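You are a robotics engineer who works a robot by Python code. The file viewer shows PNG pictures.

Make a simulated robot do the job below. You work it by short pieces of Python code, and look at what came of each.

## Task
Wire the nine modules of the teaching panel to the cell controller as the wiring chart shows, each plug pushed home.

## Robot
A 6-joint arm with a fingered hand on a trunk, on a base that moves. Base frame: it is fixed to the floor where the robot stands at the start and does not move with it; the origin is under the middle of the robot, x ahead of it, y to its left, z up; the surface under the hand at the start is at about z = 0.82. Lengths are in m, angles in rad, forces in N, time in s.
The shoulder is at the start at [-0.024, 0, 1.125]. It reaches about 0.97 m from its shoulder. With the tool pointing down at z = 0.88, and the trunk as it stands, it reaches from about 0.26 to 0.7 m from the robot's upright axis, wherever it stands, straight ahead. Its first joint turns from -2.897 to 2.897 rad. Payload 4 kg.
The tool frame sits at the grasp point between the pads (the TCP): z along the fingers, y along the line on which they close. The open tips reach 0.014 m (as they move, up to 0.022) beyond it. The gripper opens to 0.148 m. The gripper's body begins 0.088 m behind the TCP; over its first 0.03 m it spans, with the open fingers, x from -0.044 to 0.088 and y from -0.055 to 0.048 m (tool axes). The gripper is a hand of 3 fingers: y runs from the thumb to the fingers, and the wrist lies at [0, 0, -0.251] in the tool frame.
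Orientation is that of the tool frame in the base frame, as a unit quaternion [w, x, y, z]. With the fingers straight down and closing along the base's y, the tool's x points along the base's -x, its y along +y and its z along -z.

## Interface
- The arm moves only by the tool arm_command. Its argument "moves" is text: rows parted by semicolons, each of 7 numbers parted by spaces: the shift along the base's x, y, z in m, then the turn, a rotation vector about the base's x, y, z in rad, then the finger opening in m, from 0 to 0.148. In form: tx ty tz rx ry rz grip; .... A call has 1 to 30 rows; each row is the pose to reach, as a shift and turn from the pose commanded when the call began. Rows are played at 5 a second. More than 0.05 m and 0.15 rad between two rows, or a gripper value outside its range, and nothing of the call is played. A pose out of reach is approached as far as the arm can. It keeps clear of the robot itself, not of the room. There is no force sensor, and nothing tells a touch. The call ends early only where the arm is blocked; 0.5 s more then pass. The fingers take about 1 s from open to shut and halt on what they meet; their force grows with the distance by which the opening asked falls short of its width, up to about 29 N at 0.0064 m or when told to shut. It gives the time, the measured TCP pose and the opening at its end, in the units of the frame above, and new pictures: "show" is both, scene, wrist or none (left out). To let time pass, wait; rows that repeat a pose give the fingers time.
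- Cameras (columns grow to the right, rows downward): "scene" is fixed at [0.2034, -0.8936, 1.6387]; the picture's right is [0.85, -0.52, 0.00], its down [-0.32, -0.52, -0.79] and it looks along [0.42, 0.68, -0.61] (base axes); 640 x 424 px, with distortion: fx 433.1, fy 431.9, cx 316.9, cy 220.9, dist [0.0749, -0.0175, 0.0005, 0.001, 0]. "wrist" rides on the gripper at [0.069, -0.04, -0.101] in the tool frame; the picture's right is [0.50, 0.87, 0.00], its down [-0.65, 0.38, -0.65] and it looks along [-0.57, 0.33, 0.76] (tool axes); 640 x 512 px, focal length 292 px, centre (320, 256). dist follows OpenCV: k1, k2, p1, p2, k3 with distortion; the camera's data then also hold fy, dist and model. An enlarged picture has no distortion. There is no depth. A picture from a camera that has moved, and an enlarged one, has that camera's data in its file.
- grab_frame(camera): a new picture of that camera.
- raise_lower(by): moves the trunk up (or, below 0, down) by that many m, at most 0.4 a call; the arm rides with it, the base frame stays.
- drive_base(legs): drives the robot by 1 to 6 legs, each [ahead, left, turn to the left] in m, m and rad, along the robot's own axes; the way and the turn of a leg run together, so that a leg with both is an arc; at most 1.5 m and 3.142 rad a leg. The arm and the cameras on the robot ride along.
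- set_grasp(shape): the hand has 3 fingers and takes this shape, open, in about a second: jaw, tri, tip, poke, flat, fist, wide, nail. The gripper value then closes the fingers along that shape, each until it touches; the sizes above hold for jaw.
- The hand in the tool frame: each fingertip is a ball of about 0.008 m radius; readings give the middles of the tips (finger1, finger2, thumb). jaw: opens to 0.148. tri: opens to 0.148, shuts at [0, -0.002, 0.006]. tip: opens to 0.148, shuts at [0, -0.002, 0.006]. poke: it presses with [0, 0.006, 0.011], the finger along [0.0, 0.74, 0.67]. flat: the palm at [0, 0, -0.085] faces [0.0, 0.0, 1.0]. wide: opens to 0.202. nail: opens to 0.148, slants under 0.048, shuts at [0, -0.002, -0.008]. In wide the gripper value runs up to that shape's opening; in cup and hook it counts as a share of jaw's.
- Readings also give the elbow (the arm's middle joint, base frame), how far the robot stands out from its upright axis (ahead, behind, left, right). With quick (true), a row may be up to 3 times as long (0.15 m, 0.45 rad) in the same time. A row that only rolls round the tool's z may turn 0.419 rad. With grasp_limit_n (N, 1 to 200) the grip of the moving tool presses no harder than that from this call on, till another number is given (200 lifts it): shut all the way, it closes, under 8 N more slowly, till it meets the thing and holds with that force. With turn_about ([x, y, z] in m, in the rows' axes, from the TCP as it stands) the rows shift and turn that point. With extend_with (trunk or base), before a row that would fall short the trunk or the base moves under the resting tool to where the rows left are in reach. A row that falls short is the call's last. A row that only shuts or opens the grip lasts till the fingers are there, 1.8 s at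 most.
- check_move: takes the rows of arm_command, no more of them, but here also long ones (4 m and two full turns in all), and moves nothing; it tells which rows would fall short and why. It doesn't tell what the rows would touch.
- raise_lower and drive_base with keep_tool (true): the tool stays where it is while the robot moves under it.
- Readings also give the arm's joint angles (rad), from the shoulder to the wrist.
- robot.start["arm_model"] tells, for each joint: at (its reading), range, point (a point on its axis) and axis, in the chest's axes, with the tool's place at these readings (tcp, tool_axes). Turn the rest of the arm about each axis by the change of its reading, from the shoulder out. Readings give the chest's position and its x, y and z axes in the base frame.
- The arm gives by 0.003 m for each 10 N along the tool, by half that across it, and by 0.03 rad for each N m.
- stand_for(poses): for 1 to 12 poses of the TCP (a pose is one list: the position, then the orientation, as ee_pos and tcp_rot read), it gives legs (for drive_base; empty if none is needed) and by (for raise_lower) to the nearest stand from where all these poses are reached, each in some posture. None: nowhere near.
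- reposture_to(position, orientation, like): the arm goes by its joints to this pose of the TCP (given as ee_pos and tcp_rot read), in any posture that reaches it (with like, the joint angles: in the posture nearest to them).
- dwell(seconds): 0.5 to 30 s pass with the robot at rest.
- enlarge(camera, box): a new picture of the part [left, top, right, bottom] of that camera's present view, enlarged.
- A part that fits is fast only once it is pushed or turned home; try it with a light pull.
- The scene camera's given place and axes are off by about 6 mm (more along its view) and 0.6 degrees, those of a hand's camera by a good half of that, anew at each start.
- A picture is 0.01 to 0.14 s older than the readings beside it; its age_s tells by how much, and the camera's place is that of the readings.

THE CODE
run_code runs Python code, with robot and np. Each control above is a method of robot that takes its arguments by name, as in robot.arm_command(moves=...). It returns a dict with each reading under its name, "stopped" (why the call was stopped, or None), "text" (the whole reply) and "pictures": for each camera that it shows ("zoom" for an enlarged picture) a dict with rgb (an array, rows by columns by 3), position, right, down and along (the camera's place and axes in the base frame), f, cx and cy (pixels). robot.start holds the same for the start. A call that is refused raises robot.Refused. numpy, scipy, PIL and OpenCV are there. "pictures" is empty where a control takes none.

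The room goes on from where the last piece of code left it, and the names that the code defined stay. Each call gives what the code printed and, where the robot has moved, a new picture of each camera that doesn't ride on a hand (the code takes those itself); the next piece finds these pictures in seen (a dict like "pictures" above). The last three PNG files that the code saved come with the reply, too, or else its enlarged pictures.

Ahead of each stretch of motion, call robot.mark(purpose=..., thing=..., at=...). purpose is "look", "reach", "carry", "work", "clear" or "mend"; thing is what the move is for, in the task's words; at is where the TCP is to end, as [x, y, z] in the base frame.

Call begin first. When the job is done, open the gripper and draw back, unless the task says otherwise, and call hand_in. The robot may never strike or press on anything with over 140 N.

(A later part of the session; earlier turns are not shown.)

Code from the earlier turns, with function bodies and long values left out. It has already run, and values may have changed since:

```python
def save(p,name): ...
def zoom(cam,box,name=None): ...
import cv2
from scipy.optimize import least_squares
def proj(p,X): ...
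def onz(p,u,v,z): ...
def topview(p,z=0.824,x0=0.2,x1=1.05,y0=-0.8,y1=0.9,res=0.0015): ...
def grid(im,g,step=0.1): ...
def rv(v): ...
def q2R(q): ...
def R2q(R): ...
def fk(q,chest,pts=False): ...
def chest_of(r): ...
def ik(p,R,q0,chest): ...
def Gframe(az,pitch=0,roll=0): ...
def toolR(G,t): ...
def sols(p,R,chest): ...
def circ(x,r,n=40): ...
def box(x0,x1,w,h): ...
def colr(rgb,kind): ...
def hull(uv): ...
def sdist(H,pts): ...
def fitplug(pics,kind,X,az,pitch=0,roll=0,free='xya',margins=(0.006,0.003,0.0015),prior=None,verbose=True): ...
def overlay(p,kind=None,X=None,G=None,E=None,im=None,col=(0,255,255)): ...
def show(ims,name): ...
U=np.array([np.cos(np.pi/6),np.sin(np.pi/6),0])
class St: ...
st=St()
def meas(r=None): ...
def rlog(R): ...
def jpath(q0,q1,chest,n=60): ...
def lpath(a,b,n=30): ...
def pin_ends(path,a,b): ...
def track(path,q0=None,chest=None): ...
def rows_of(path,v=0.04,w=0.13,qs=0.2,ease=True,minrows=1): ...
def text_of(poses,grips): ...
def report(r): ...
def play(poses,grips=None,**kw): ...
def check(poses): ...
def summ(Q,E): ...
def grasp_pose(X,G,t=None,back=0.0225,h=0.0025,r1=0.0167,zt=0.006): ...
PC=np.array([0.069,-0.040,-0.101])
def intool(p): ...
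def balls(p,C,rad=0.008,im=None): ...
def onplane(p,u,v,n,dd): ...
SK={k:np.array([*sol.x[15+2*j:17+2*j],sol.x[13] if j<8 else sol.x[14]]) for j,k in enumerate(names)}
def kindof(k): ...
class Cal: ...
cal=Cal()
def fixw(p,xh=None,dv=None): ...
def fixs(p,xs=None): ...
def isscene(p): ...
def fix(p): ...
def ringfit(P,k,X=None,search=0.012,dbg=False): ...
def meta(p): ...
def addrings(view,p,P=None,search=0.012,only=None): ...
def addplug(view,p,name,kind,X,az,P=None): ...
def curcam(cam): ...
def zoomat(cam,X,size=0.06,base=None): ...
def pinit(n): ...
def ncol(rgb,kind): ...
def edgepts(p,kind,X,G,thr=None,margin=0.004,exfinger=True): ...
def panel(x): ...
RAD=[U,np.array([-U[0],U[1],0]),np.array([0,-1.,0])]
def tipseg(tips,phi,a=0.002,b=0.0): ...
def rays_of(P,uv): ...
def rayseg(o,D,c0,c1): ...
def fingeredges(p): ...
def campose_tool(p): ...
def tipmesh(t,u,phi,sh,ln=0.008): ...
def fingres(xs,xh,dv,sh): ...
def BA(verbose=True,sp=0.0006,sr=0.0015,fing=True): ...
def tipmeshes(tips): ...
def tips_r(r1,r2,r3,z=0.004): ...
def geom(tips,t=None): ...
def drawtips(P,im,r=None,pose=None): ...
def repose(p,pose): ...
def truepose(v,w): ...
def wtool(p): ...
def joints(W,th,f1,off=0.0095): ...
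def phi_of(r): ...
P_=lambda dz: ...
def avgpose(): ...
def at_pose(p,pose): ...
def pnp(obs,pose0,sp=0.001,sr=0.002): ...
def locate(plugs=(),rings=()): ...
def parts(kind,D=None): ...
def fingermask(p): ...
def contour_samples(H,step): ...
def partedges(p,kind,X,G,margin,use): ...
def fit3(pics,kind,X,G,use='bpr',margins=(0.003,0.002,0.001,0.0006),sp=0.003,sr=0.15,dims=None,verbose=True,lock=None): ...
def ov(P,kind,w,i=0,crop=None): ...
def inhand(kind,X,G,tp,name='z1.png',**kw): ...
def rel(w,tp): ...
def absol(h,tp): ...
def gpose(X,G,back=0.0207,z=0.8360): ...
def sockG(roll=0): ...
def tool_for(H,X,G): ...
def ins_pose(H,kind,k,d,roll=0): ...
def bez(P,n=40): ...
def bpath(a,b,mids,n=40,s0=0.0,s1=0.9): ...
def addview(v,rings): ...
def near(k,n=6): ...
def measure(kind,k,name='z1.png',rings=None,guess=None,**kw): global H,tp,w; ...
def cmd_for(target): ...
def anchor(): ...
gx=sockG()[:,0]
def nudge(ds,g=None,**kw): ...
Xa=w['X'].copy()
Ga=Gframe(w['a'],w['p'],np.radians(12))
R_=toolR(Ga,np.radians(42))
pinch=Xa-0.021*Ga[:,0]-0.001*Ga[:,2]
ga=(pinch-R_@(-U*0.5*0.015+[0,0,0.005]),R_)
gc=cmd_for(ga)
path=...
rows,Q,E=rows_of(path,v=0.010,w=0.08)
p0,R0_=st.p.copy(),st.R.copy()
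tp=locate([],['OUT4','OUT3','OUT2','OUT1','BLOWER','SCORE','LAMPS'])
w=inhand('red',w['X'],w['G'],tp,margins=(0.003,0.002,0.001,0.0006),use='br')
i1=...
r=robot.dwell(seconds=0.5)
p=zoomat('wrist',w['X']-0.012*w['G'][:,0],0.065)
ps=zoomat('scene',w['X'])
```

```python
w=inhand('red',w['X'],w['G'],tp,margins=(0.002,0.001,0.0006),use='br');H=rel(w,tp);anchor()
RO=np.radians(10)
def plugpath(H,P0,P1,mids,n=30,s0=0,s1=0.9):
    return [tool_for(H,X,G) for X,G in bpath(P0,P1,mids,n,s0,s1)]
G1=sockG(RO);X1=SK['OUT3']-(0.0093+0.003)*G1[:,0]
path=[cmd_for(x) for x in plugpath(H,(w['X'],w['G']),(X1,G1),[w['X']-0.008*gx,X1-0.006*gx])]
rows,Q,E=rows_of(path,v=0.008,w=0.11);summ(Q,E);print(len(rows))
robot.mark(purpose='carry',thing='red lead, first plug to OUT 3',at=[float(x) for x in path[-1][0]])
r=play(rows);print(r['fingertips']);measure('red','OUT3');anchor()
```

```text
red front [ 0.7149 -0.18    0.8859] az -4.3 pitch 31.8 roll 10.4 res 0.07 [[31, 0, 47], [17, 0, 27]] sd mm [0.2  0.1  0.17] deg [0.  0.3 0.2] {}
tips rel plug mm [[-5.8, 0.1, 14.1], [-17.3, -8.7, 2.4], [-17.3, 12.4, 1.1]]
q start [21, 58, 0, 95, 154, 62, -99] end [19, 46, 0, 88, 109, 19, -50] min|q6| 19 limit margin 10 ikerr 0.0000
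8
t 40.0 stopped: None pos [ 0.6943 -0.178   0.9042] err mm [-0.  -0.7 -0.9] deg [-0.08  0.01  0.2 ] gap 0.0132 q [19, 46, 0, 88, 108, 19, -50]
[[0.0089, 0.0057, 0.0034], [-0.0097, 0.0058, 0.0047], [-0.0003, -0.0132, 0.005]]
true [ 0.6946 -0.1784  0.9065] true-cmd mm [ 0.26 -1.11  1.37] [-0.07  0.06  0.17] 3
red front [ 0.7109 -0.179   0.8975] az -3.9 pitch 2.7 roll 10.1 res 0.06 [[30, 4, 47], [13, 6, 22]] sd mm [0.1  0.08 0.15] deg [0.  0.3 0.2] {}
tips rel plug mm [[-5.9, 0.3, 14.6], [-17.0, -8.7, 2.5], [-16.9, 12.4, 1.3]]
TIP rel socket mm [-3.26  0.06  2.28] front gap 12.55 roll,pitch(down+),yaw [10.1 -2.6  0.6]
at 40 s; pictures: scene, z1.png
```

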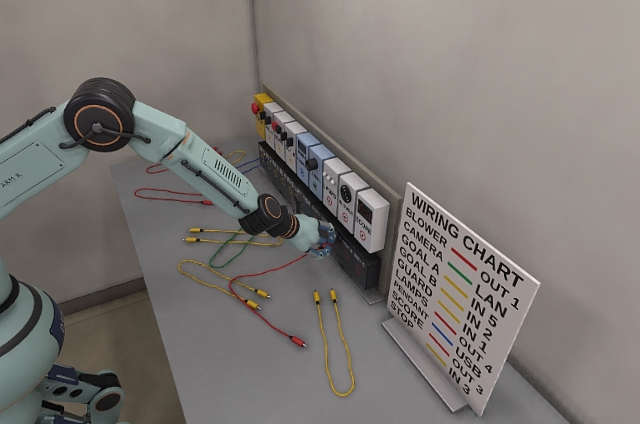

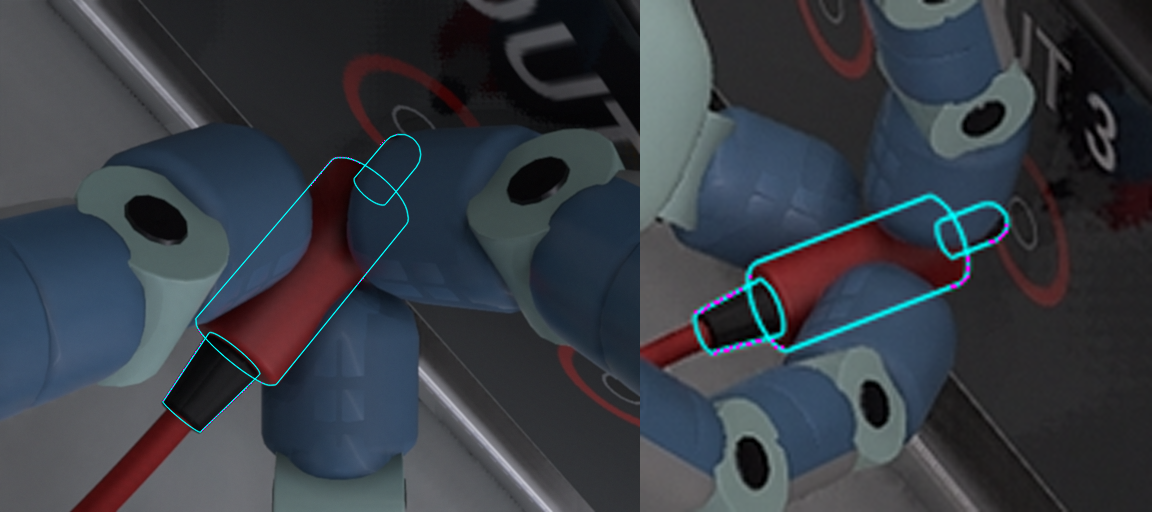

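```python
robot.mark(purpose='work',thing='red lead, first plug into OUT 3',at=[float(x) for x in ins_pose(H,'red','OUT3',-0.006,RO)[0]])
r=play([cmd_for(ins_pose(H,'red','OUT3',d_,RO)) for d_ in(0.0025,0.001,-0.001,-0.003)]);print(r['fingertips']);measure('red','OUT3')
```

```text
t 41.1 stopped: None pos [ 0.7011 -0.1797  0.9048] err mm [ 0.1 -2.   0.8] deg [0.04 0.14 0.03] gap 0.0132 q [19, 47, 0, 85, 93, 17, -34]
[[0.0075, 0.0042, 0.0041], [-0.011, 0.0049, 0.0053], [-0.0003, -0.0132, 0.005]]
true [ 0.7007 -0.1795  0.9049] true-cmd mm [-0.29 -1.76  0.91] [-0.02  0.13  0.03] 3
red front [ 0.7152 -0.1794  0.8945] az -4.4 pitch 6.5 roll 10.0 res 0.04 [[26, 7, 31], [14, 0, 16]] sd mm [0.11 0.14 0.24] deg [0.  0.4 0.3] {}
tips rel plug mm [[-3.8, 0.5, 14.0], [-16.1, -8.8, 3.6], [-14.9, 12.2, 3.7]]
TIP rel socket mm [ 1.   -0.13 -0.08] front gap 8.24 roll,pitch(down+),yaw [10.  -6.5  0.4]
at 41 s; pictures: scene, z1.png
```

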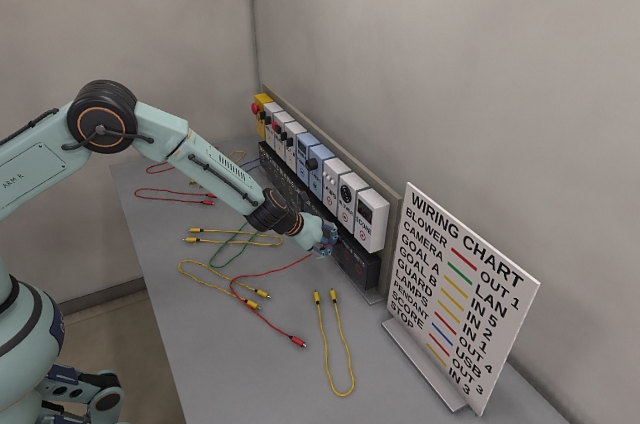

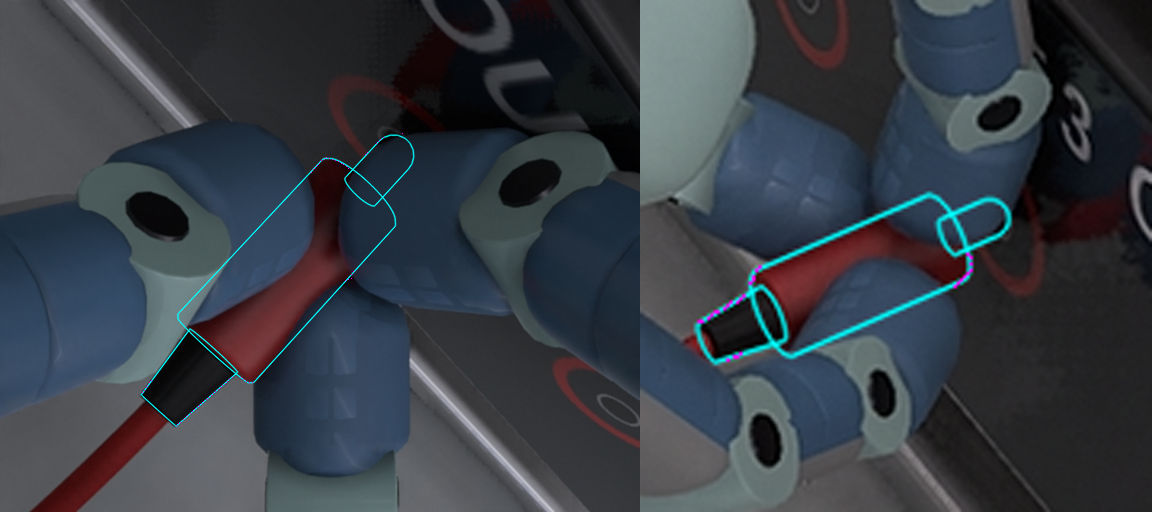

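```python
anchor();G1=Gframe(cal.az,0,0);X1=np.array([0.672,-0.176,0.8278])
robot.mark(purpose='mend',thing='red lead, first plug',at=[0.64,-0.174,0.85])
path=[cmd_for(x) for x in plugpath(H,(w['X'],w['G']),(X1,G1),[w['X']-0.03*gx,X1+[0,0,0.035]],s0=0.1,s1=0.8)]
rows,Q,E=rows_of(path,v=0.016,w=0.11);summ(Q,E);print(len(rows))
gp=gpose(X1,G1,back=0.033,z=0.850)
rows2,Q,E=rows_of(bpath(rows[-1],gp,[rows[-1][0]+[0,0,0.012]],s0=0.2),v=0.008,w=0.08);summ(Q,E);print(len(rows2))
r=play(rows+[rows[-1]]*2+rows2+[rows2[-1]]*2,[0.011]*len(rows)+[0.022]*(2+len(rows2)-1)+[0.016]*3);print(r['fingertips'])
tp=locate([],['OUT4','OUT3','OUT2','OUT5']);anchor()
p=zoomat('wrist',X1-0.014*G1[:,0],0.08);ps=zoomat('scene',X1)
w=fitplug([at_pose(p,tp),fix(ps)],'red',np.r_[X1[:2],0.8272],cal.az,margins=(0.008,0.005,0.003,0.001))
w=inhand('red',w['X'],w['G'],tp)
```

```text
q start [19, 47, 0, 85, 94, 17, -34] end [16, 49, 0, 91, 123, 7, -68] min|q6| 6 limit margin 41 ikerr 0.0000
7
q start [16, 49, 0, 91, 123, 7, -68] end [19, 49, 0, 104, 158, 38, -109] min|q6| 7 limit margin 6 ikerr 0.0000
8
t 45.8 stopped: None pos [ 0.6384 -0.1744  0.8501] err mm [-0.7 -0.8  0.1] deg [0.32 0.06 0.19] gap 0.0141 q [19, 49, 0, 104, 158, 38, -108]
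[[0.0131, 0.0079, 0.0061], [-0.0138, 0.0064, 0.0065], [0.0005, -0.0155, 0.0057]]
true [ 0.6395 -0.1741  0.8505] true-cmd mm [ 0.45 -0.57  0.52] [0.25 0.13 0.06] 3
red front [ 0.6734 -0.1783  0.8272] az -6.0 pitch 0.0 roll 0.0 med res mm 0.09 [445, 164] {}
red front [ 0.6736 -0.1782  0.827 ] az -4.7 pitch 0.1 roll -0.0 res 0.05 [[115, 29, 19], [63, 23, 0]] sd mm [0.1  0.05 0.07] deg [0.  0.4 0.2] {}
tips rel plug mm [[-20.6, 1.1, 32.8], [-33.7, -11.1, 12.7], [-33.8, 15.0, 14.4]]
at 46 s; pictures: scene, z1.png
```

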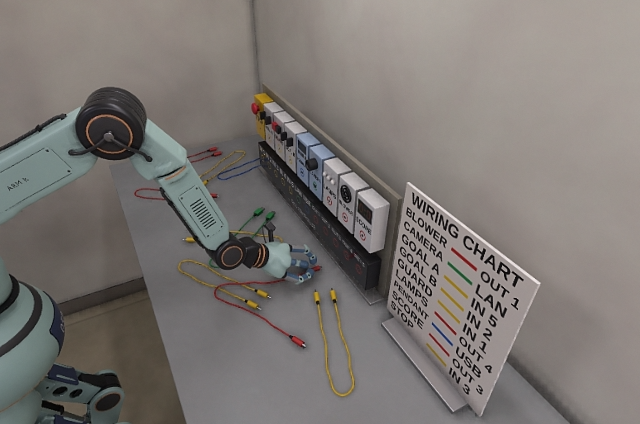

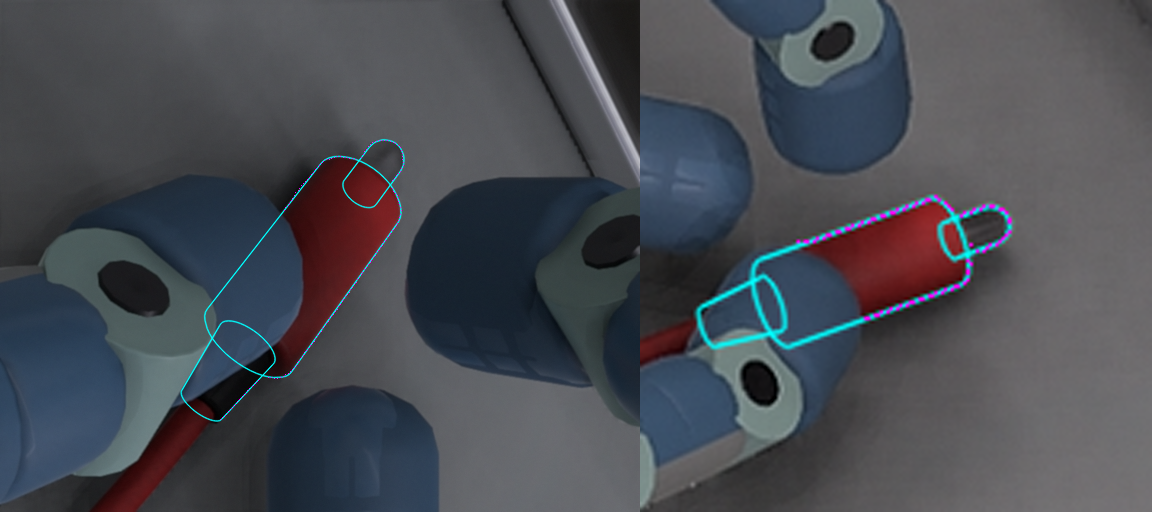

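```python
Xp=w['X'].copy();Gp=Gframe(w['a']);off=st.p-tp[0];off[2]=0
gp=gpose(Xp,Gp,back=0.035,z=0.834)
r=play([P_(z) for z in(0.012,0.007,0.004,0.002,0,0,0,0,0,0.003,0.010,0.02,0.026)],[0.016,0.016,0.016,0.009,0.003]+[0.003]*8,grasp_limit_n=5);print(r['fingertips'])
tp=locate([],['OUT4','OUT3','OUT2','OUT5']);anchor()
w=inhand('red',Xp+[0,0,0.025],Gp,tp);H=rel(w,tp)
```

```text
t 48.8 stopped: None pos [ 0.6388 -0.1754  0.8607] err mm [ 0.5 -0.6  0.7] deg [ 0.32  0.04 -0.17] gap 0.009 q [19, 47, 0, 105, 158, 37, -108]
[[0.0068, 0.0039, 0.0044], [-0.0086, 0.007, 0.0047], [0.0, -0.0103, 0.0051]]
true [ 0.6386 -0.1752  0.8612] true-cmd mm [ 0.29 -0.47  1.19] [ 0.23  0.09 -0.11] 3
red front [ 0.6743 -0.1788  0.8501] az -3.9 pitch -2.0 roll 0.0 res 0.04 [[67, 26, 3], [53, 23, 0]] sd mm [0.11 0.05 0.06] deg [0.  0.4 0.3] {}
tips rel plug mm [[-28.4, 1.0, 14.1], [-34.5, -9.3, 4.0], [-34.5, 10.0, 2.8]]
at 49 s; pictures: scene, z1.png
```

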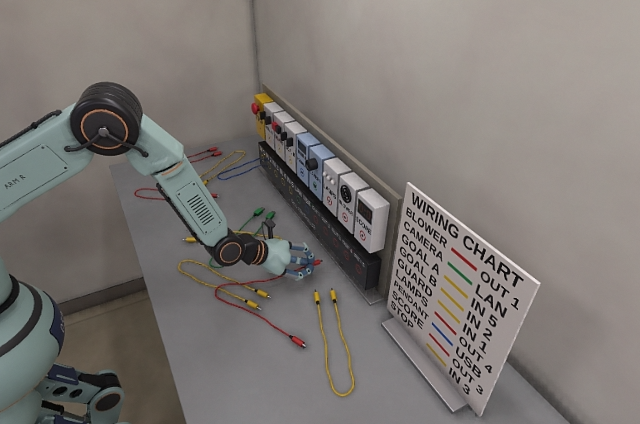

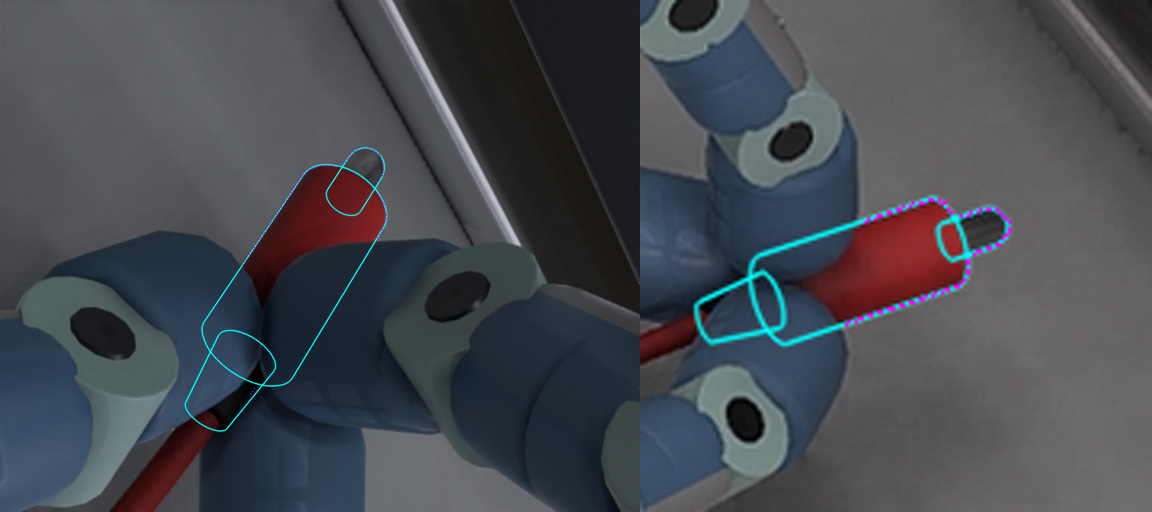

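```python
G1=sockG();X1=SK['OUT3']-(0.0093+0.003)*gx
path=[cmd_for(x) for x in plugpath(H,(w['X'],w['G']),(X1,G1),[X1-0.03*gx-[0,0,0.01],X1-0.015*gx])]
rows,Q,E=rows_of(path,v=0.016,w=0.11);summ(Q,E);print(len(rows))
robot.mark(purpose='carry',thing='red lead, first plug to OUT 3',at=[float(x) for x in path[-1][0]])
r=play(rows);print(r['fingertips']);measure('red','OUT3');anchor()
```

```text
q start [19, 48, 0, 105, 158, 37, -108] end [18, 45, 0, 100, 157, 32, -105] min|q6| 32 limit margin 6 ikerr 0.0000
6
t 50.4 stopped: None pos [ 0.6744 -0.1748  0.9038] err mm [-0.4 -0.1 -0.5] deg [-0.06  0.33  0.14] gap 0.009 q [17, 45, 0, 100, 157, 32, -105]
[[0.0068, 0.0039, 0.0044], [-0.0086, 0.007, 0.0047], [0.0, -0.0103, 0.0051]]
true [ 0.6747 -0.1749  0.9054] true-cmd mm [-0.06 -0.19  1.05] [-0.1   0.37  0.19] 4
red front [ 0.7113 -0.1787  0.8958] az -4.0 pitch 1.7 roll -0.4 res 0.10 [[61, 26, 5], [52, 21, 0]] sd mm [0.12 0.07 0.1 ] deg [0.  0.5 0.4] {}
tips rel plug mm [[-28.4, 1.0, 14.7], [-34.9, -9.2, 4.8], [-35.0, 10.1, 3.6]]
TIP rel socket mm [-2.87  0.34  0.38] front gap 12.16 roll,pitch(down+),yaw [-0.4 -1.7  0.3]
at 51 s; pictures: scene, z1.png
```

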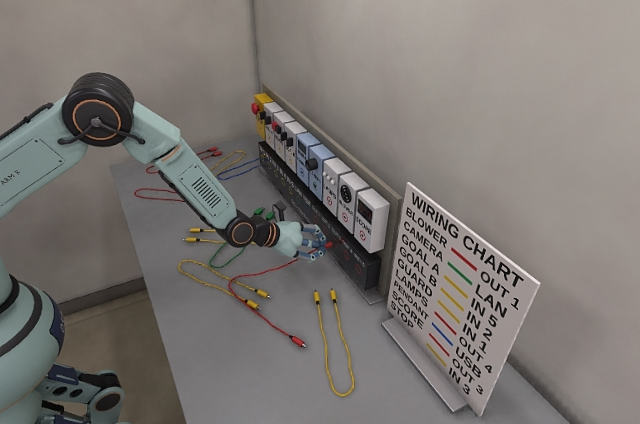

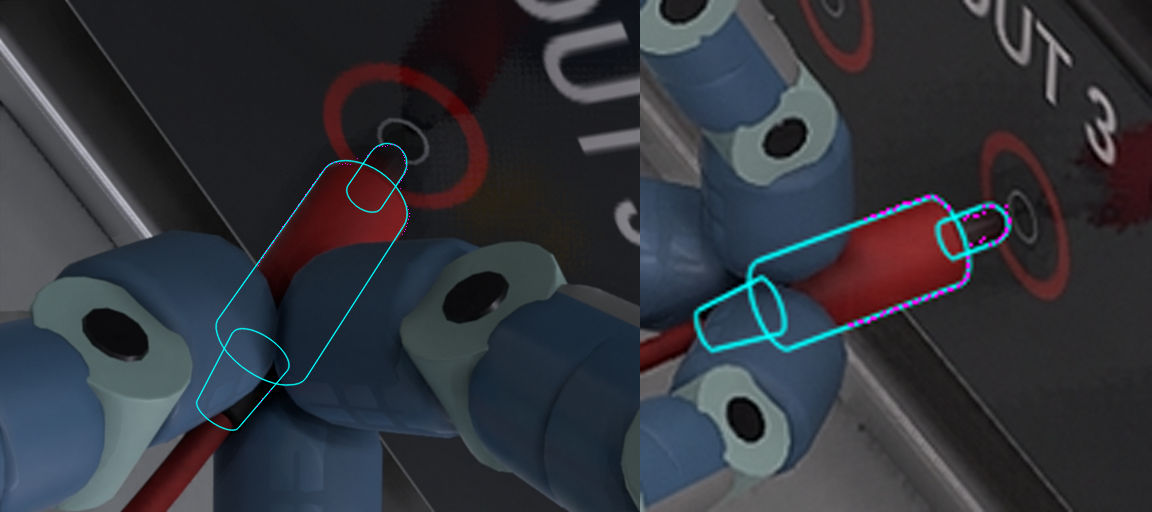

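```python
robot.mark(purpose='work',thing='red lead, first plug into OUT 3',at=[float(x) for x in ins_pose(H,'red','OUT3',-0.0093)[0]])
r=play([cmd_for(ins_pose(H,'red','OUT3',d_)) for d_ in(0.001,-0.002,-0.005)]);print(r['fingertips']);measure('red','OUT3')
```

```text
t 51.6 stopped: None pos [ 0.681  -0.1758  0.9069] err mm [-1.9 -0.2  1.6] deg [-0.23  0.22 -0.09] gap 0.0089 q [17, 45, 0, 98, 156, 28, -103]
[[0.0068, 0.0039, 0.0044], [-0.0079, 0.0056, 0.0051], [0.0, -0.0103, 0.0051]]
true [ 0.6816 -0.1768  0.9067] true-cmd mm [-1.32 -1.25  1.44] [-0.3   0.19 -0.02] 4
red front [ 0.717  -0.1796  0.8952] az -3.8 pitch 2.7 roll -0.2 res 0.12 [[61, 30, 1], [49, 23, 0]] sd mm [0.14 0.09 0.1 ] deg [0.  0.6 0.5] {}
tips rel plug mm [[-26.7, 0.2, 16.9], [-33.4, -8.4, 6.9], [-33.6, 9.3, 6.1]]
TIP rel socket mm [ 2.82 -0.08 -0.02] front gap 6.47 roll,pitch(down+),yaw [-0.2 -2.7  0.5]
at 52 s; pictures: scene, z1.png
```

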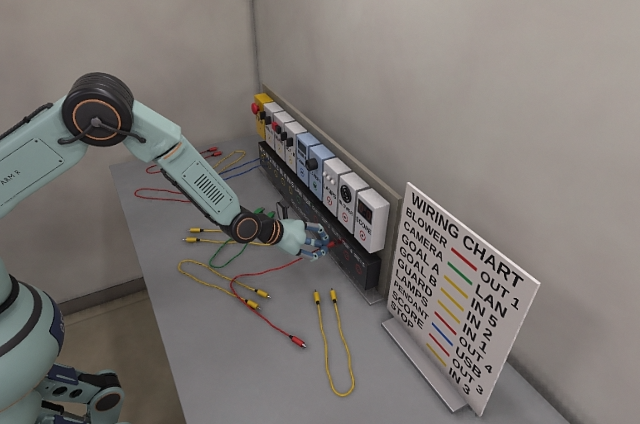

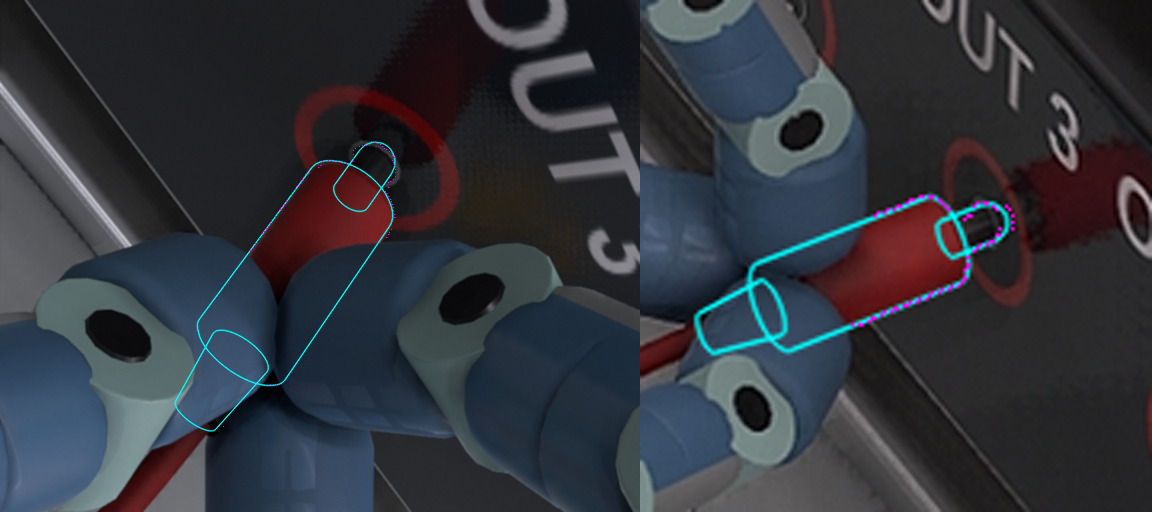

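```python
anchor();G1=Gframe(cal.az,0,0);X1=np.array([0.682,-0.177,0.8285])
robot.mark(purpose='mend',thing='red lead, first plug',at=[0.645,-0.174,0.845])
path=[cmd_for(x) for x in plugpath(H,(w['X'],w['G']),(X1,G1),[w['X']-0.022*gx,X1+[0,0,0.03]],s0=0.1,s1=0.8)]
rows,Q,E=rows_of(path,v=0.018,w=0.11);summ(Q,E);print(len(rows))
r=play(rows);print(r['fingertips'])
tp=locate([],['OUT4','OUT3','OUT2','OUT5']);anchor()
w4=curcam('wrist');save(w4,'z1.png');ps=zoomat('scene',[0.69,-0.18,0.85],0.14);save(ps,'z2.png')
```

```text
q start [17, 45, 0, 98, 155, 28, -103] end [18, 50, 0, 101, 160, 34, -108] min|q6| 28 limit margin 4 ikerr 0.0000
6
t 53.3 stopped: None pos [ 0.6493 -0.1722  0.8401] err mm [ 0.7  0.6 -0.2] deg [ 0.07 -0.15 -0.18] gap 0.0045 q [18, 50, 0, 101, 160, 34, -107]
[[0.0083, 0.0048, 0.006], [-0.0084, 0.0042, 0.0055], [0.0, -0.0103, 0.0051]]
true [ 0.6495 -0.173   0.8422] true-cmd mm [ 0.95 -0.22  1.9 ] [ 0.02 -0.12 -0.03] 3
at 53 s; pictures: scene, z1.png, z2.png
```

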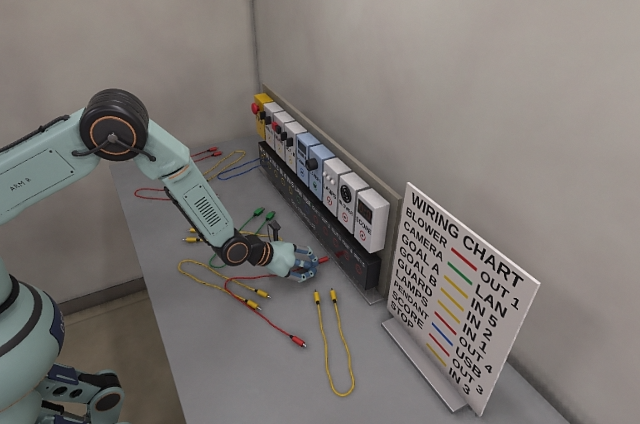

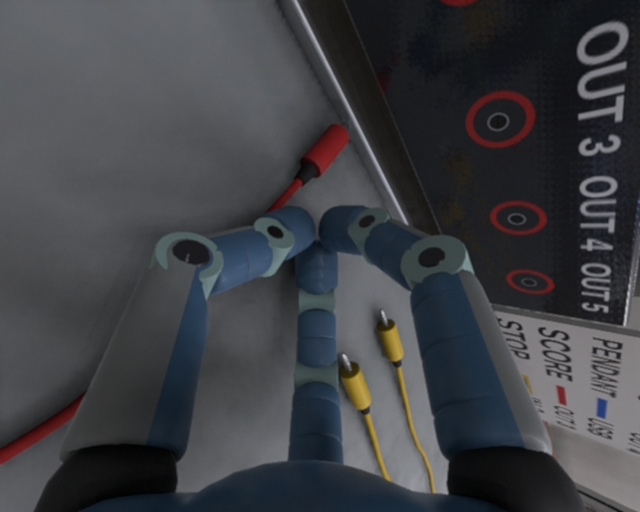

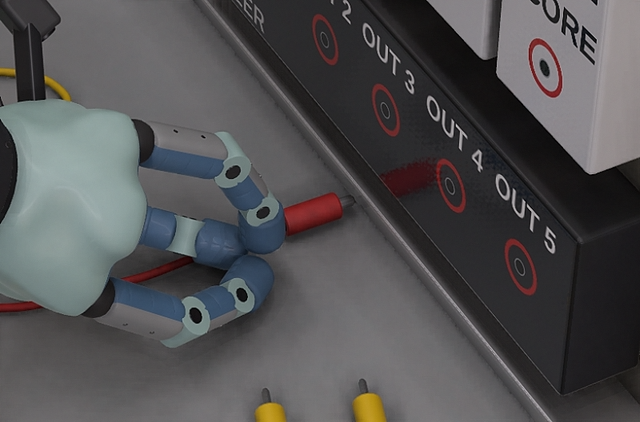

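```python
X1=np.array([0.70,-0.172,0.8272])
p=zoomat('wrist',X1-0.014*gx,0.08);ps=zoomat('scene',X1)
X1=onz(at_pose(w4,tp),342,131,0.8272);print(X1)
w=fitplug([at_pose(p,tp),fix(ps)],'red',X1,np.radians(0),margins=(0.008,0.005,0.003,0.001))
w=inhand('red',w['X'],w['G'],tp)
Xp=w['X'].copy();Gp=Gframe(w['a']);off=np.array([-0.0005,0.0005,0]);gp=gpose(Xp,Gp,back=0.035,z=0.834)
for tt in(56,50):
    q_,e_=ik(gp[0],toolR(Gp,np.radians(tt)),st.r['joint angles'],chest_of(st.r));print(tt,np.degrees(q_))
```

```text
[ 0.7167 -0.16    0.8272]
red front [ 0.713  -0.1594  0.8272] az -5.5 pitch 0.0 roll 0.0 med res mm 0.12 [315, 225] {}
red front [ 0.7129 -0.1593  0.8274] az -5.5 pitch 0.2 roll -0.0 res 0.05 [[161, 16, 31], [83, 22, 0]] sd mm [0.09 0.05 0.07] deg [0.  0.3 0.2] {}
tips rel plug mm [[-51.2, -19.8, 19.1], [-60.5, -27.4, 7.4], [-60.7, -10.7, 7.9]]
56 [  15.0372   53.2049    0.       96.5228  163.931    34.0019 -110.2305]
50 [  14.8395   51.6764    0.       94.2535  159.5988   24.4856 -105.7684]
at 53 s; pictures: z1.png
```

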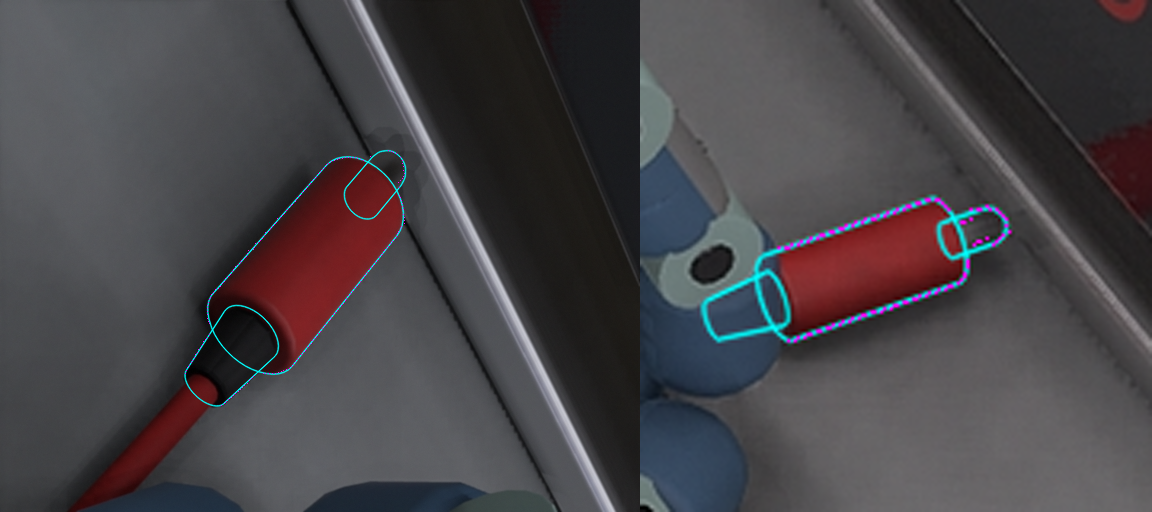

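```python
ch=chest_of(st.r);q0=np.array(st.r['joint angles'])
A_=(np.array([0.62,-0.19,0.95]),toolR(Gframe(cal.az),np.radians(42)));B_=(np.array([0.63,-0.158,0.93]),toolR(Gp,np.radians(45)))
qa,e=ik(*A_,q0,ch);qb,e=ik(*B_,np.radians([15,45,0,95,-20,-30,70]),ch);print(np.degrees(qa),np.degrees(qb))
for s_,(p_,R_) in zip(np.linspace(0,1,9),jpath(qa,qb,ch,9)): print(round(s_,2),p_,'cam',p_+R_@PC)
rows,Q,E=rows_of(bpath((st.p,st.R),A_,[st.p+[-0.005,0,0.05]]),v=0.035);summ(Q,E);print(len(rows))
```

```text
[ 20.7534  32.9826   0.     102.672  106.865   13.4589 -57.7947] [ 16.6265  35.0499   0.     105.0318 -38.0767 -15.1888  90.8046]
0.0 [ 0.62 -0.19  0.95] cam [ 0.5872 -0.1182  1.0517]
0.12 [ 0.6024 -0.1916  0.9321] cam [ 0.5809 -0.1181  1.0356]
0.25 [ 0.5902 -0.1995  0.9212] cam [ 0.5773 -0.1218  1.023 ]
0.38 [ 0.5855 -0.2092  0.917 ] cam [ 0.5772 -0.1266  1.0153]
0.5 [ 0.5887 -0.2161  0.9181] cam [ 0.5804 -0.1294  1.0129]
0.62 [ 0.5983 -0.2161  0.9225] cam [ 0.5856 -0.1274  1.0149]
0.75 [ 0.6112 -0.2066  0.9276] cam [ 0.591  -0.1191  1.0198]
0.88 [ 0.6232 -0.1868  0.9308] cam [ 0.5943 -0.1045  1.0253]
1.0 [ 0.63  -0.158  0.93 ] cam [ 0.5935 -0.085   1.0295]
q start [18, 50, 0, 101, 160, 34, -108] end [21, 33, 0, 103, 107, 13, -58] min|q6| 13 limit margin 4 ikerr 0.0000
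7
at 53 s; pictures: none, as the robot has not moved
```

```python
robot.mark(purpose='mend',thing='red lead, first plug',at=[float(x) for x in gp[0]])
r=play(rows,[0.016]*len(rows))
r=robot.reposture_to(position=[float(x) for x in B_[0]],orientation=[float(x) for x in R2q(B_[1])],like=[float(x) for x in qb]);st.r=r;st.p,st.R=B_[0].copy(),B_[1].copy();report(r)
tg=P_(0.012);rows,Q,E=rows_of(bpath((st.p,st.R),tg,[tg[0]+[-0.005,0,0.035]],s1=0.8),v=0.022);summ(Q,E);print(len(rows))
assert Q[-1][5]<0 and r['joint angles'][5]<0
r=play(rows);print(r['fingertips'])
tp=locate(['Y0a','Y0b'],['OUT4','OUT3','OUT2','OUT5']);anchor()
w=inhand('red',Xp,Gp,tp)
```

```text
t 55.1 stopped: None pos [ 0.6225 -0.192   0.9507] err mm [ 2.5 -2.   0.7] deg [-0.08 -0.06  0.09] gap 0.0173 q [21, 33, 0, 102, 106, 14, -57]
t 58.4 stopped: None pos [ 0.6305 -0.1577  0.9306] err mm [0.5 0.3 0.6] deg [-0.18  0.27 -0.14] gap 0.0175 q [17, 35, 0, 105, -39, -15, 91]
q start [17, 35, 0, 105, -38, -15, 91] end [15, 52, 0, 97, -16, -33, 70] min|q6| 15 limit margin 42 ikerr 0.0000
6
t 60.0 stopped: None pos [ 0.6782 -0.1573  0.8465] err mm [ 0.6 -1.8  0.5] deg [-0.14 -0.04  0.01] gap 0.0175 q [15, 51, 0, 98, -16, -33, 70]
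[[0.0141, 0.0078, 0.0057], [-0.0146, 0.0079, 0.0063], [-0.0002, -0.0157, 0.0044]]
true [ 0.6773 -0.1562  0.8476] true-cmd mm [-0.26 -0.72  1.65] [-0.08 -0.06  0.1 ] 5
red front [ 0.713  -0.1592  0.8272] az -5.3 pitch -0.2 roll 0.0 res 0.04 [[123, 20, 19], [73, 21, 4]] sd mm [0.12 0.06 0.08] deg [0.  0.3 0.2] {}
tips rel plug mm [[-22.1, -0.1, 30.6], [-35.4, -14.5, 9.6], [-36.6, 13.1, 11.2]]
at 60 s; pictures: scene, z1.png
```

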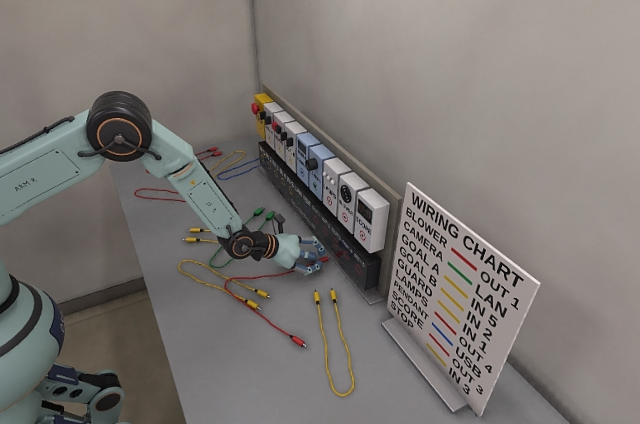

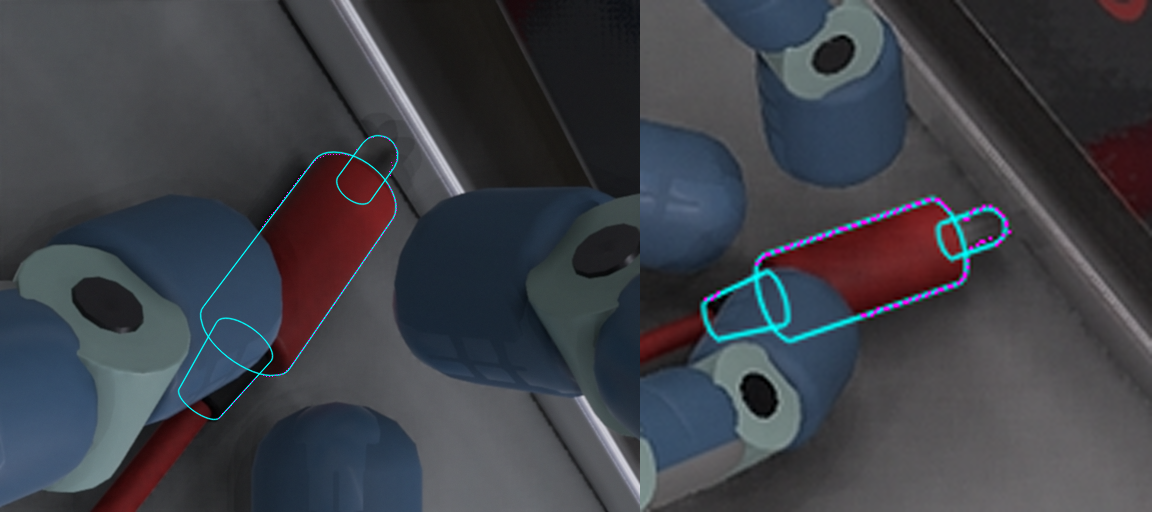

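```python
def tipfit(tp,pics,tips=None,which=(0,1,2)):
    tips=np.array(tips or st.r['fingertips']);out=[]
    for i in which:
        def mesh(x): t_=tips[i]+RAD[i]*x[0]+[0,0,x[1]]+np.cross([0,0,1],RAD[i])*x[2];return t_,tp[0]+tipmesh(t_,RAD[i],phi_of(t_@RAD[i]),cal.sh[:5],0.008)@tp[1].T
        x=np.zeros(3)
        for mg in(0.003,0.0015):
            E=[]
            for P in pics:
                if '_fe' not in P: P['_fe']=fingeredges(P)
                t_,M=mesh(x);sc=P['f']/((M.mean(0)-P['position'])@P['along']);e=P['_fe'];k=np.abs(sdist(hull(proj(P,M)),e))<mg*sc
                c0,c1=[tp[0]+tp[1]@c for c in tipseg([t_]*3,phi_of(t_@RAD[i]),0,-0.002)[i]];k&=rayseg(P['position'],rays_of(P,e),c0,c1)[1]<0.6
                E.append((e[k][::max(1,k.sum()//60)],sc))
            def f(x):
                M=mesh(x)[1];return np.concatenate([sdist(hull(proj(P,M)),e)/sc*1000 for P,(e,sc) in zip(pics,E) if len(e)]+[x/[0.003,0.002,0.0005]])
            x=least_squares(f,x,loss='cauchy',f_scale=0.3,x_scale=0.001).x
        out.append(mesh(x)[0])
    return np.array(out)
def tipreport():
    p=zoom('wrist',[230,165,410,309]);ps=zoomat('scene',tp[0]);tf=tipfit(tp,[at_pose(p,tp),fix(ps)])
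    print('seen tips',tf.tolist() and np.round(tf*1000,1).tolist(),'\n rel plug',[np.round(w['G'].T@(tp[0]+tp[1]@t_-w['X'])*1000,1).tolist() for t_ in tf]);return tf
tipreport()
off=off+np.array([0.0005,0.0005,0])
r=play([P_(z) for z in(0.006,0.002,0.001)]);print(r['fingertips'])
tp=locate(['Y0a','Y0b'],['OUT4','OUT3','OUT2','OUT5']);w=inhand('red',Xp,Gp,tp);tipreport()
r=play([P_(z) for z in(-0.001,-0.003)]);print(r['fingertips'])
tp=locate(['Y0a','Y0b'],['OUT4','OUT3','OUT2','OUT5']);w=inhand('red',Xp,Gp,tp,'z2.png');tf=tipreport()
```

```text
seen tips [[14.6, 8.8, 6.4], [-14.8, 8.6, 6.4], [0.0, -15.9, 5.0]] 
 rel plug [[-21.1, -0.6, 30.9], [-35.2, -15.2, 9.7], [-36.0, 13.4, 11.0]]
t 60.7 stopped: None pos [ 0.6788 -0.1564  0.8373] err mm [ 0.7 -1.4  2.3] deg [ 0.01 -0.37  0.14] gap 0.0172 q [15, 53, 0, 97, -16, -34, 70]
[[0.0141, 0.0078, 0.0057], [-0.0137, 0.0082, 0.006], [-0.0006, -0.015, 0.0049]]
true [ 0.678  -0.1555  0.8386] true-cmd mm [-0.13 -0.53  3.6 ] [-0.12 -0.46  0.08] 6
red front [ 0.7131 -0.1591  0.8271] az -5.2 pitch -0.2 roll 0.0 res 0.06 [[96, 21, 3], [53, 21, 0]] sd mm [0.09 0.07 0.08] deg [0.  0.3 0.2] {}
tips rel plug mm [[-21.8, 0.6, 21.7], [-34.7, -13.6, 1.6], [-35.7, 13.1, 1.9]]
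seen tips [[14.6, 8.8, 6.2], [-14.0, 9.0, 6.3], [0.1, -14.9, 4.4]] 
 rel plug [[-20.9, 0.1, 22.2], [-34.3, -14.4, 1.5], [-35.7, 13.3, 2.7]]
t 61.6 stopped: None pos [ 0.6767 -0.1546  0.8365] err mm [-1.4  0.4  5.5] deg [ 0.04 -0.61  0.19] gap 0.0157 q [15, 53, 0, 97, -16, -35, 70]
[[0.0141, 0.0078, 0.0057], [-0.0115, 0.009, 0.0062], [0.0001, -0.0129, 0.0052]]
true [ 0.6779 -0.1549  0.8377] true-cmd mm [-0.21  0.06  6.66] [-0.07 -0.76  0.1 ] 6
red front [ 0.7131 -0.1591  0.8271] az -5.2 pitch -0.2 roll 0.0 res 0.07 [[88, 22, 0], [51, 21, 0]] sd mm [0.09 0.08 0.09] deg [0.  0.3 0.3] {}
tips rel plug mm [[-22.0, 1.2, 20.8], [-33.4, -12.6, 2.4], [-34.6, 12.2, 2.2]]
seen tips [[14.7, 8.8, 6.2], [-12.9, 9.7, 6.3], [0.1, -13.3, 4.2]] 
 rel plug [[-21.1, 0.7, 21.4], [-33.8, -13.9, 1.6], [-35.6, 12.6, 2.6]]
at 62 s; pictures: scene, z1.png, z2.png
```

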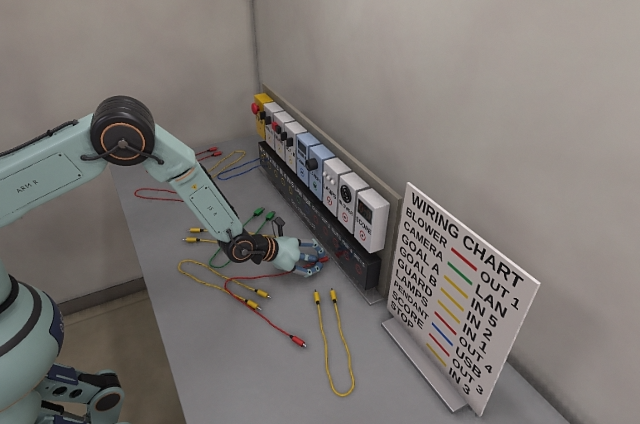

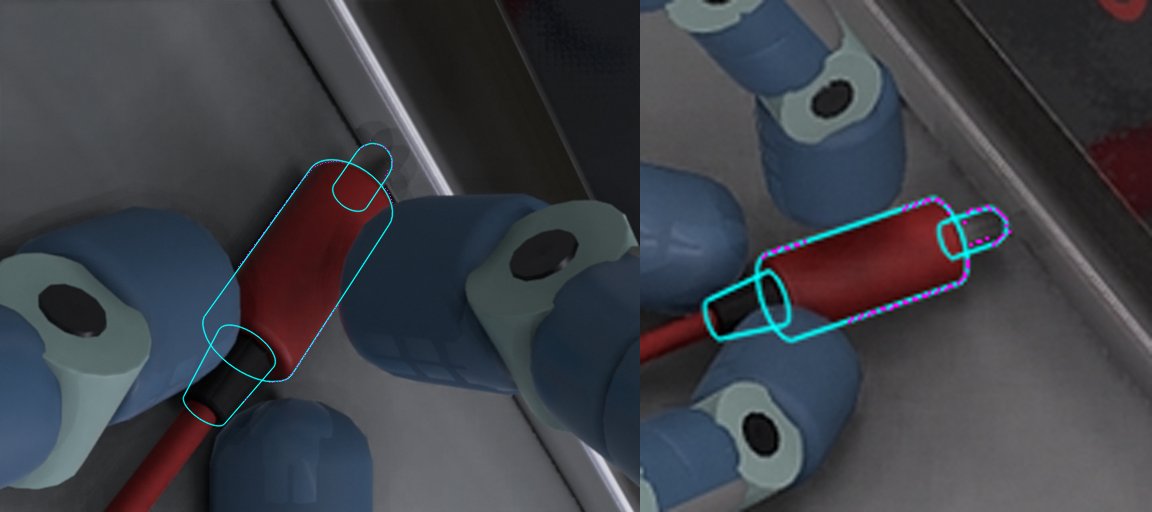

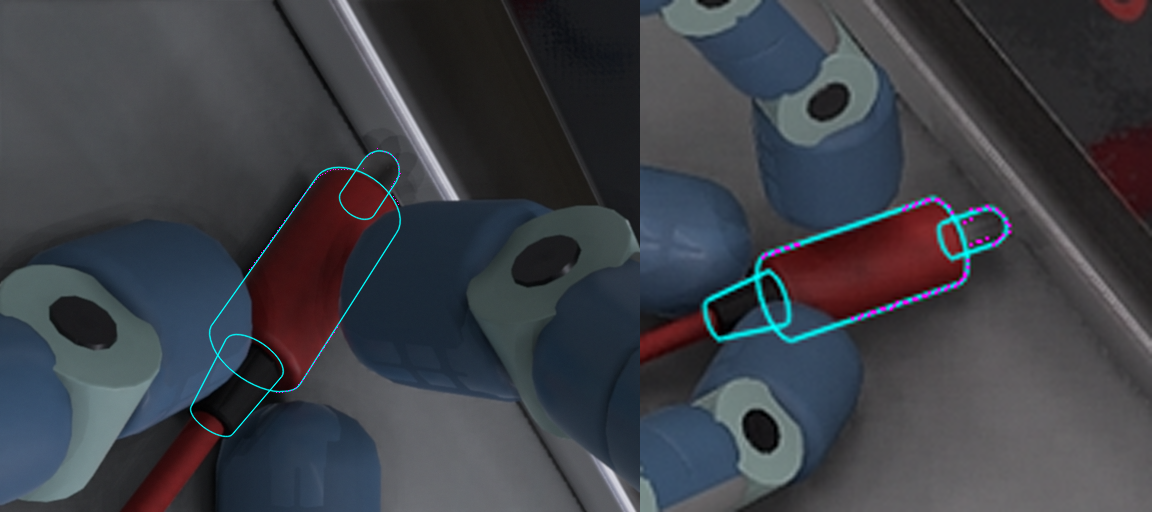

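```python
r=play([P_(z) for z in(0.001,0.0,0,0,0,0,0.003,0.010,0.02)],[0.011,0.0065]+[0.0065]*7,grasp_limit_n=5);print(r['fingertips'])
tp=locate(['Y0a','Y0b'],['OUT4','OUT3','OUT2','OUT5']);anchor()
w=inhand('red',Xp+[0,0,0.019],Gp,tp);H=rel(w,tp);tf=tipreport()
```

```text
t 63.9 stopped: None pos [ 0.6789 -0.1553  0.854 ] err mm [ 0.8 -0.3  0. ] deg [-0.02 -0.12  0.08] gap 0.0095 q [15, 50, 0, 98, -16, -33, 70]
[[0.0077, 0.004, 0.0043], [-0.008, 0.0063, 0.0051], [0.0004, -0.0108, 0.0044]]
true [ 0.678  -0.1549  0.8555] true-cmd mm [-0.08  0.07  1.5 ] [-0.03 -0.07  0.05] 5
red front [ 0.7145 -0.1575  0.8435] az -3.5 pitch -3.5 roll 0.1 res 0.05 [[71, 25, 1], [48, 17, 0]] sd mm [0.1  0.06 0.08] deg [0.  0.5 0.4] {}
tips rel plug mm [[-29.1, 0.4, 15.0], [-35.0, -9.2, 3.9], [-35.7, 9.8, 3.1]]
seen tips [[8.5, 4.9, 4.4], [-9.2, 6.9, 5.8], [0.2, -11.4, 4.6]] 
 rel plug [[-28.4, -0.0, 15.9], [-34.8, -10.3, 2.8], [-35.7, 10.2, 2.6]]
at 64 s; pictures: scene, z1.png
```

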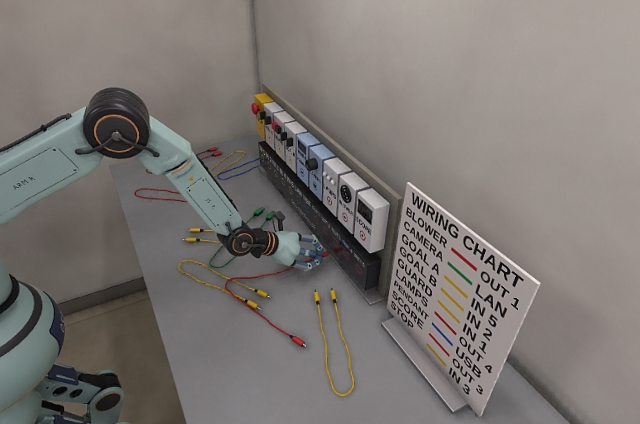

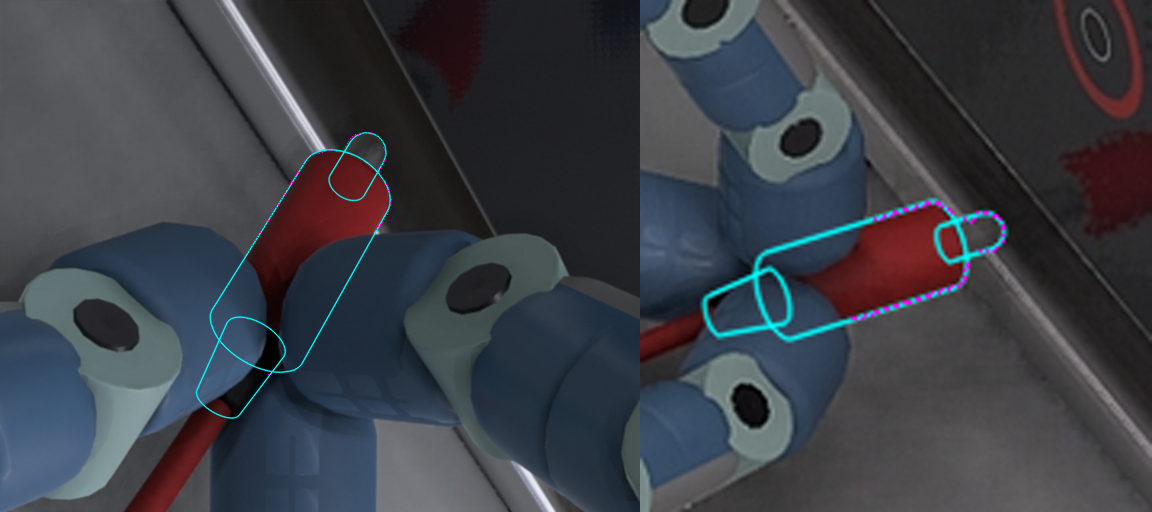

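```python
G1=sockG();X1=SK['OUT3']-(0.0093+0.003)*gx
path=[cmd_for(x) for x in plugpath(H,(w['X'],w['G']),(X1,G1),[w['X']-0.016*gx+[0,0,0.005],X1-0.012*gx])]
rows,Q,E=rows_of(path,v=0.02,w=0.11);summ(Q,E);print(len(rows))
robot.mark(purpose='carry',thing='red lead, first plug to OUT 3',at=[float(x) for x in path[-1][0]])
r=play(rows);print(r['fingertips']);measure('red','OUT3');anchor();tf=tipreport()
```

```text
q start [15, 50, 0, 98, -16, -33, 70] end [17, 45, 0, 101, -19, -34, 72] min|q6| 33 limit margin 45 ikerr 0.0000
5
t 65.2 stopped: None pos [ 0.674  -0.1766  0.9055] err mm [-0.1 -0.6  1.6] deg [ 0.09 -0.18 -0.18] gap 0.0096 q [17, 45, 0, 101, -19, -35, 72]
[[0.0077, 0.004, 0.0043], [-0.008, 0.0063, 0.0051], [0.0004, -0.0108, 0.0044]]
true [ 0.674  -0.1769  0.9056] true-cmd mm [-0.14 -0.91  1.73] [-0.01 -0.12 -0.25] 5
red front [ 0.7115 -0.1802  0.8964] az -4.3 pitch 2.1 roll 0.0 res 0.09 [[67, 24, 6], [52, 23, 0]] sd mm [0.14 0.07 0.08] deg [0.  0.4 0.3] {}
tips rel plug mm [[-29.0, 0.6, 15.5], [-35.3, -9.1, 4.6], [-35.9, 10.0, 3.9]]
TIP rel socket mm [-2.61 -1.17  1.12] front gap 11.90 roll,pitch(down+),yaw [ 0.  -2.1 -0. ]
seen tips [[8.3, 5.0, 4.6], [-9.5, 7.7, 5.3], [0.1, -11.1, 4.7]] 
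 rel plug [[-28.2, 0.0, 16.3], [-35.6, -11.0, 4.1], [-35.8, 10.1, 3.4]]
at 65 s; pictures: scene, z1.png
```

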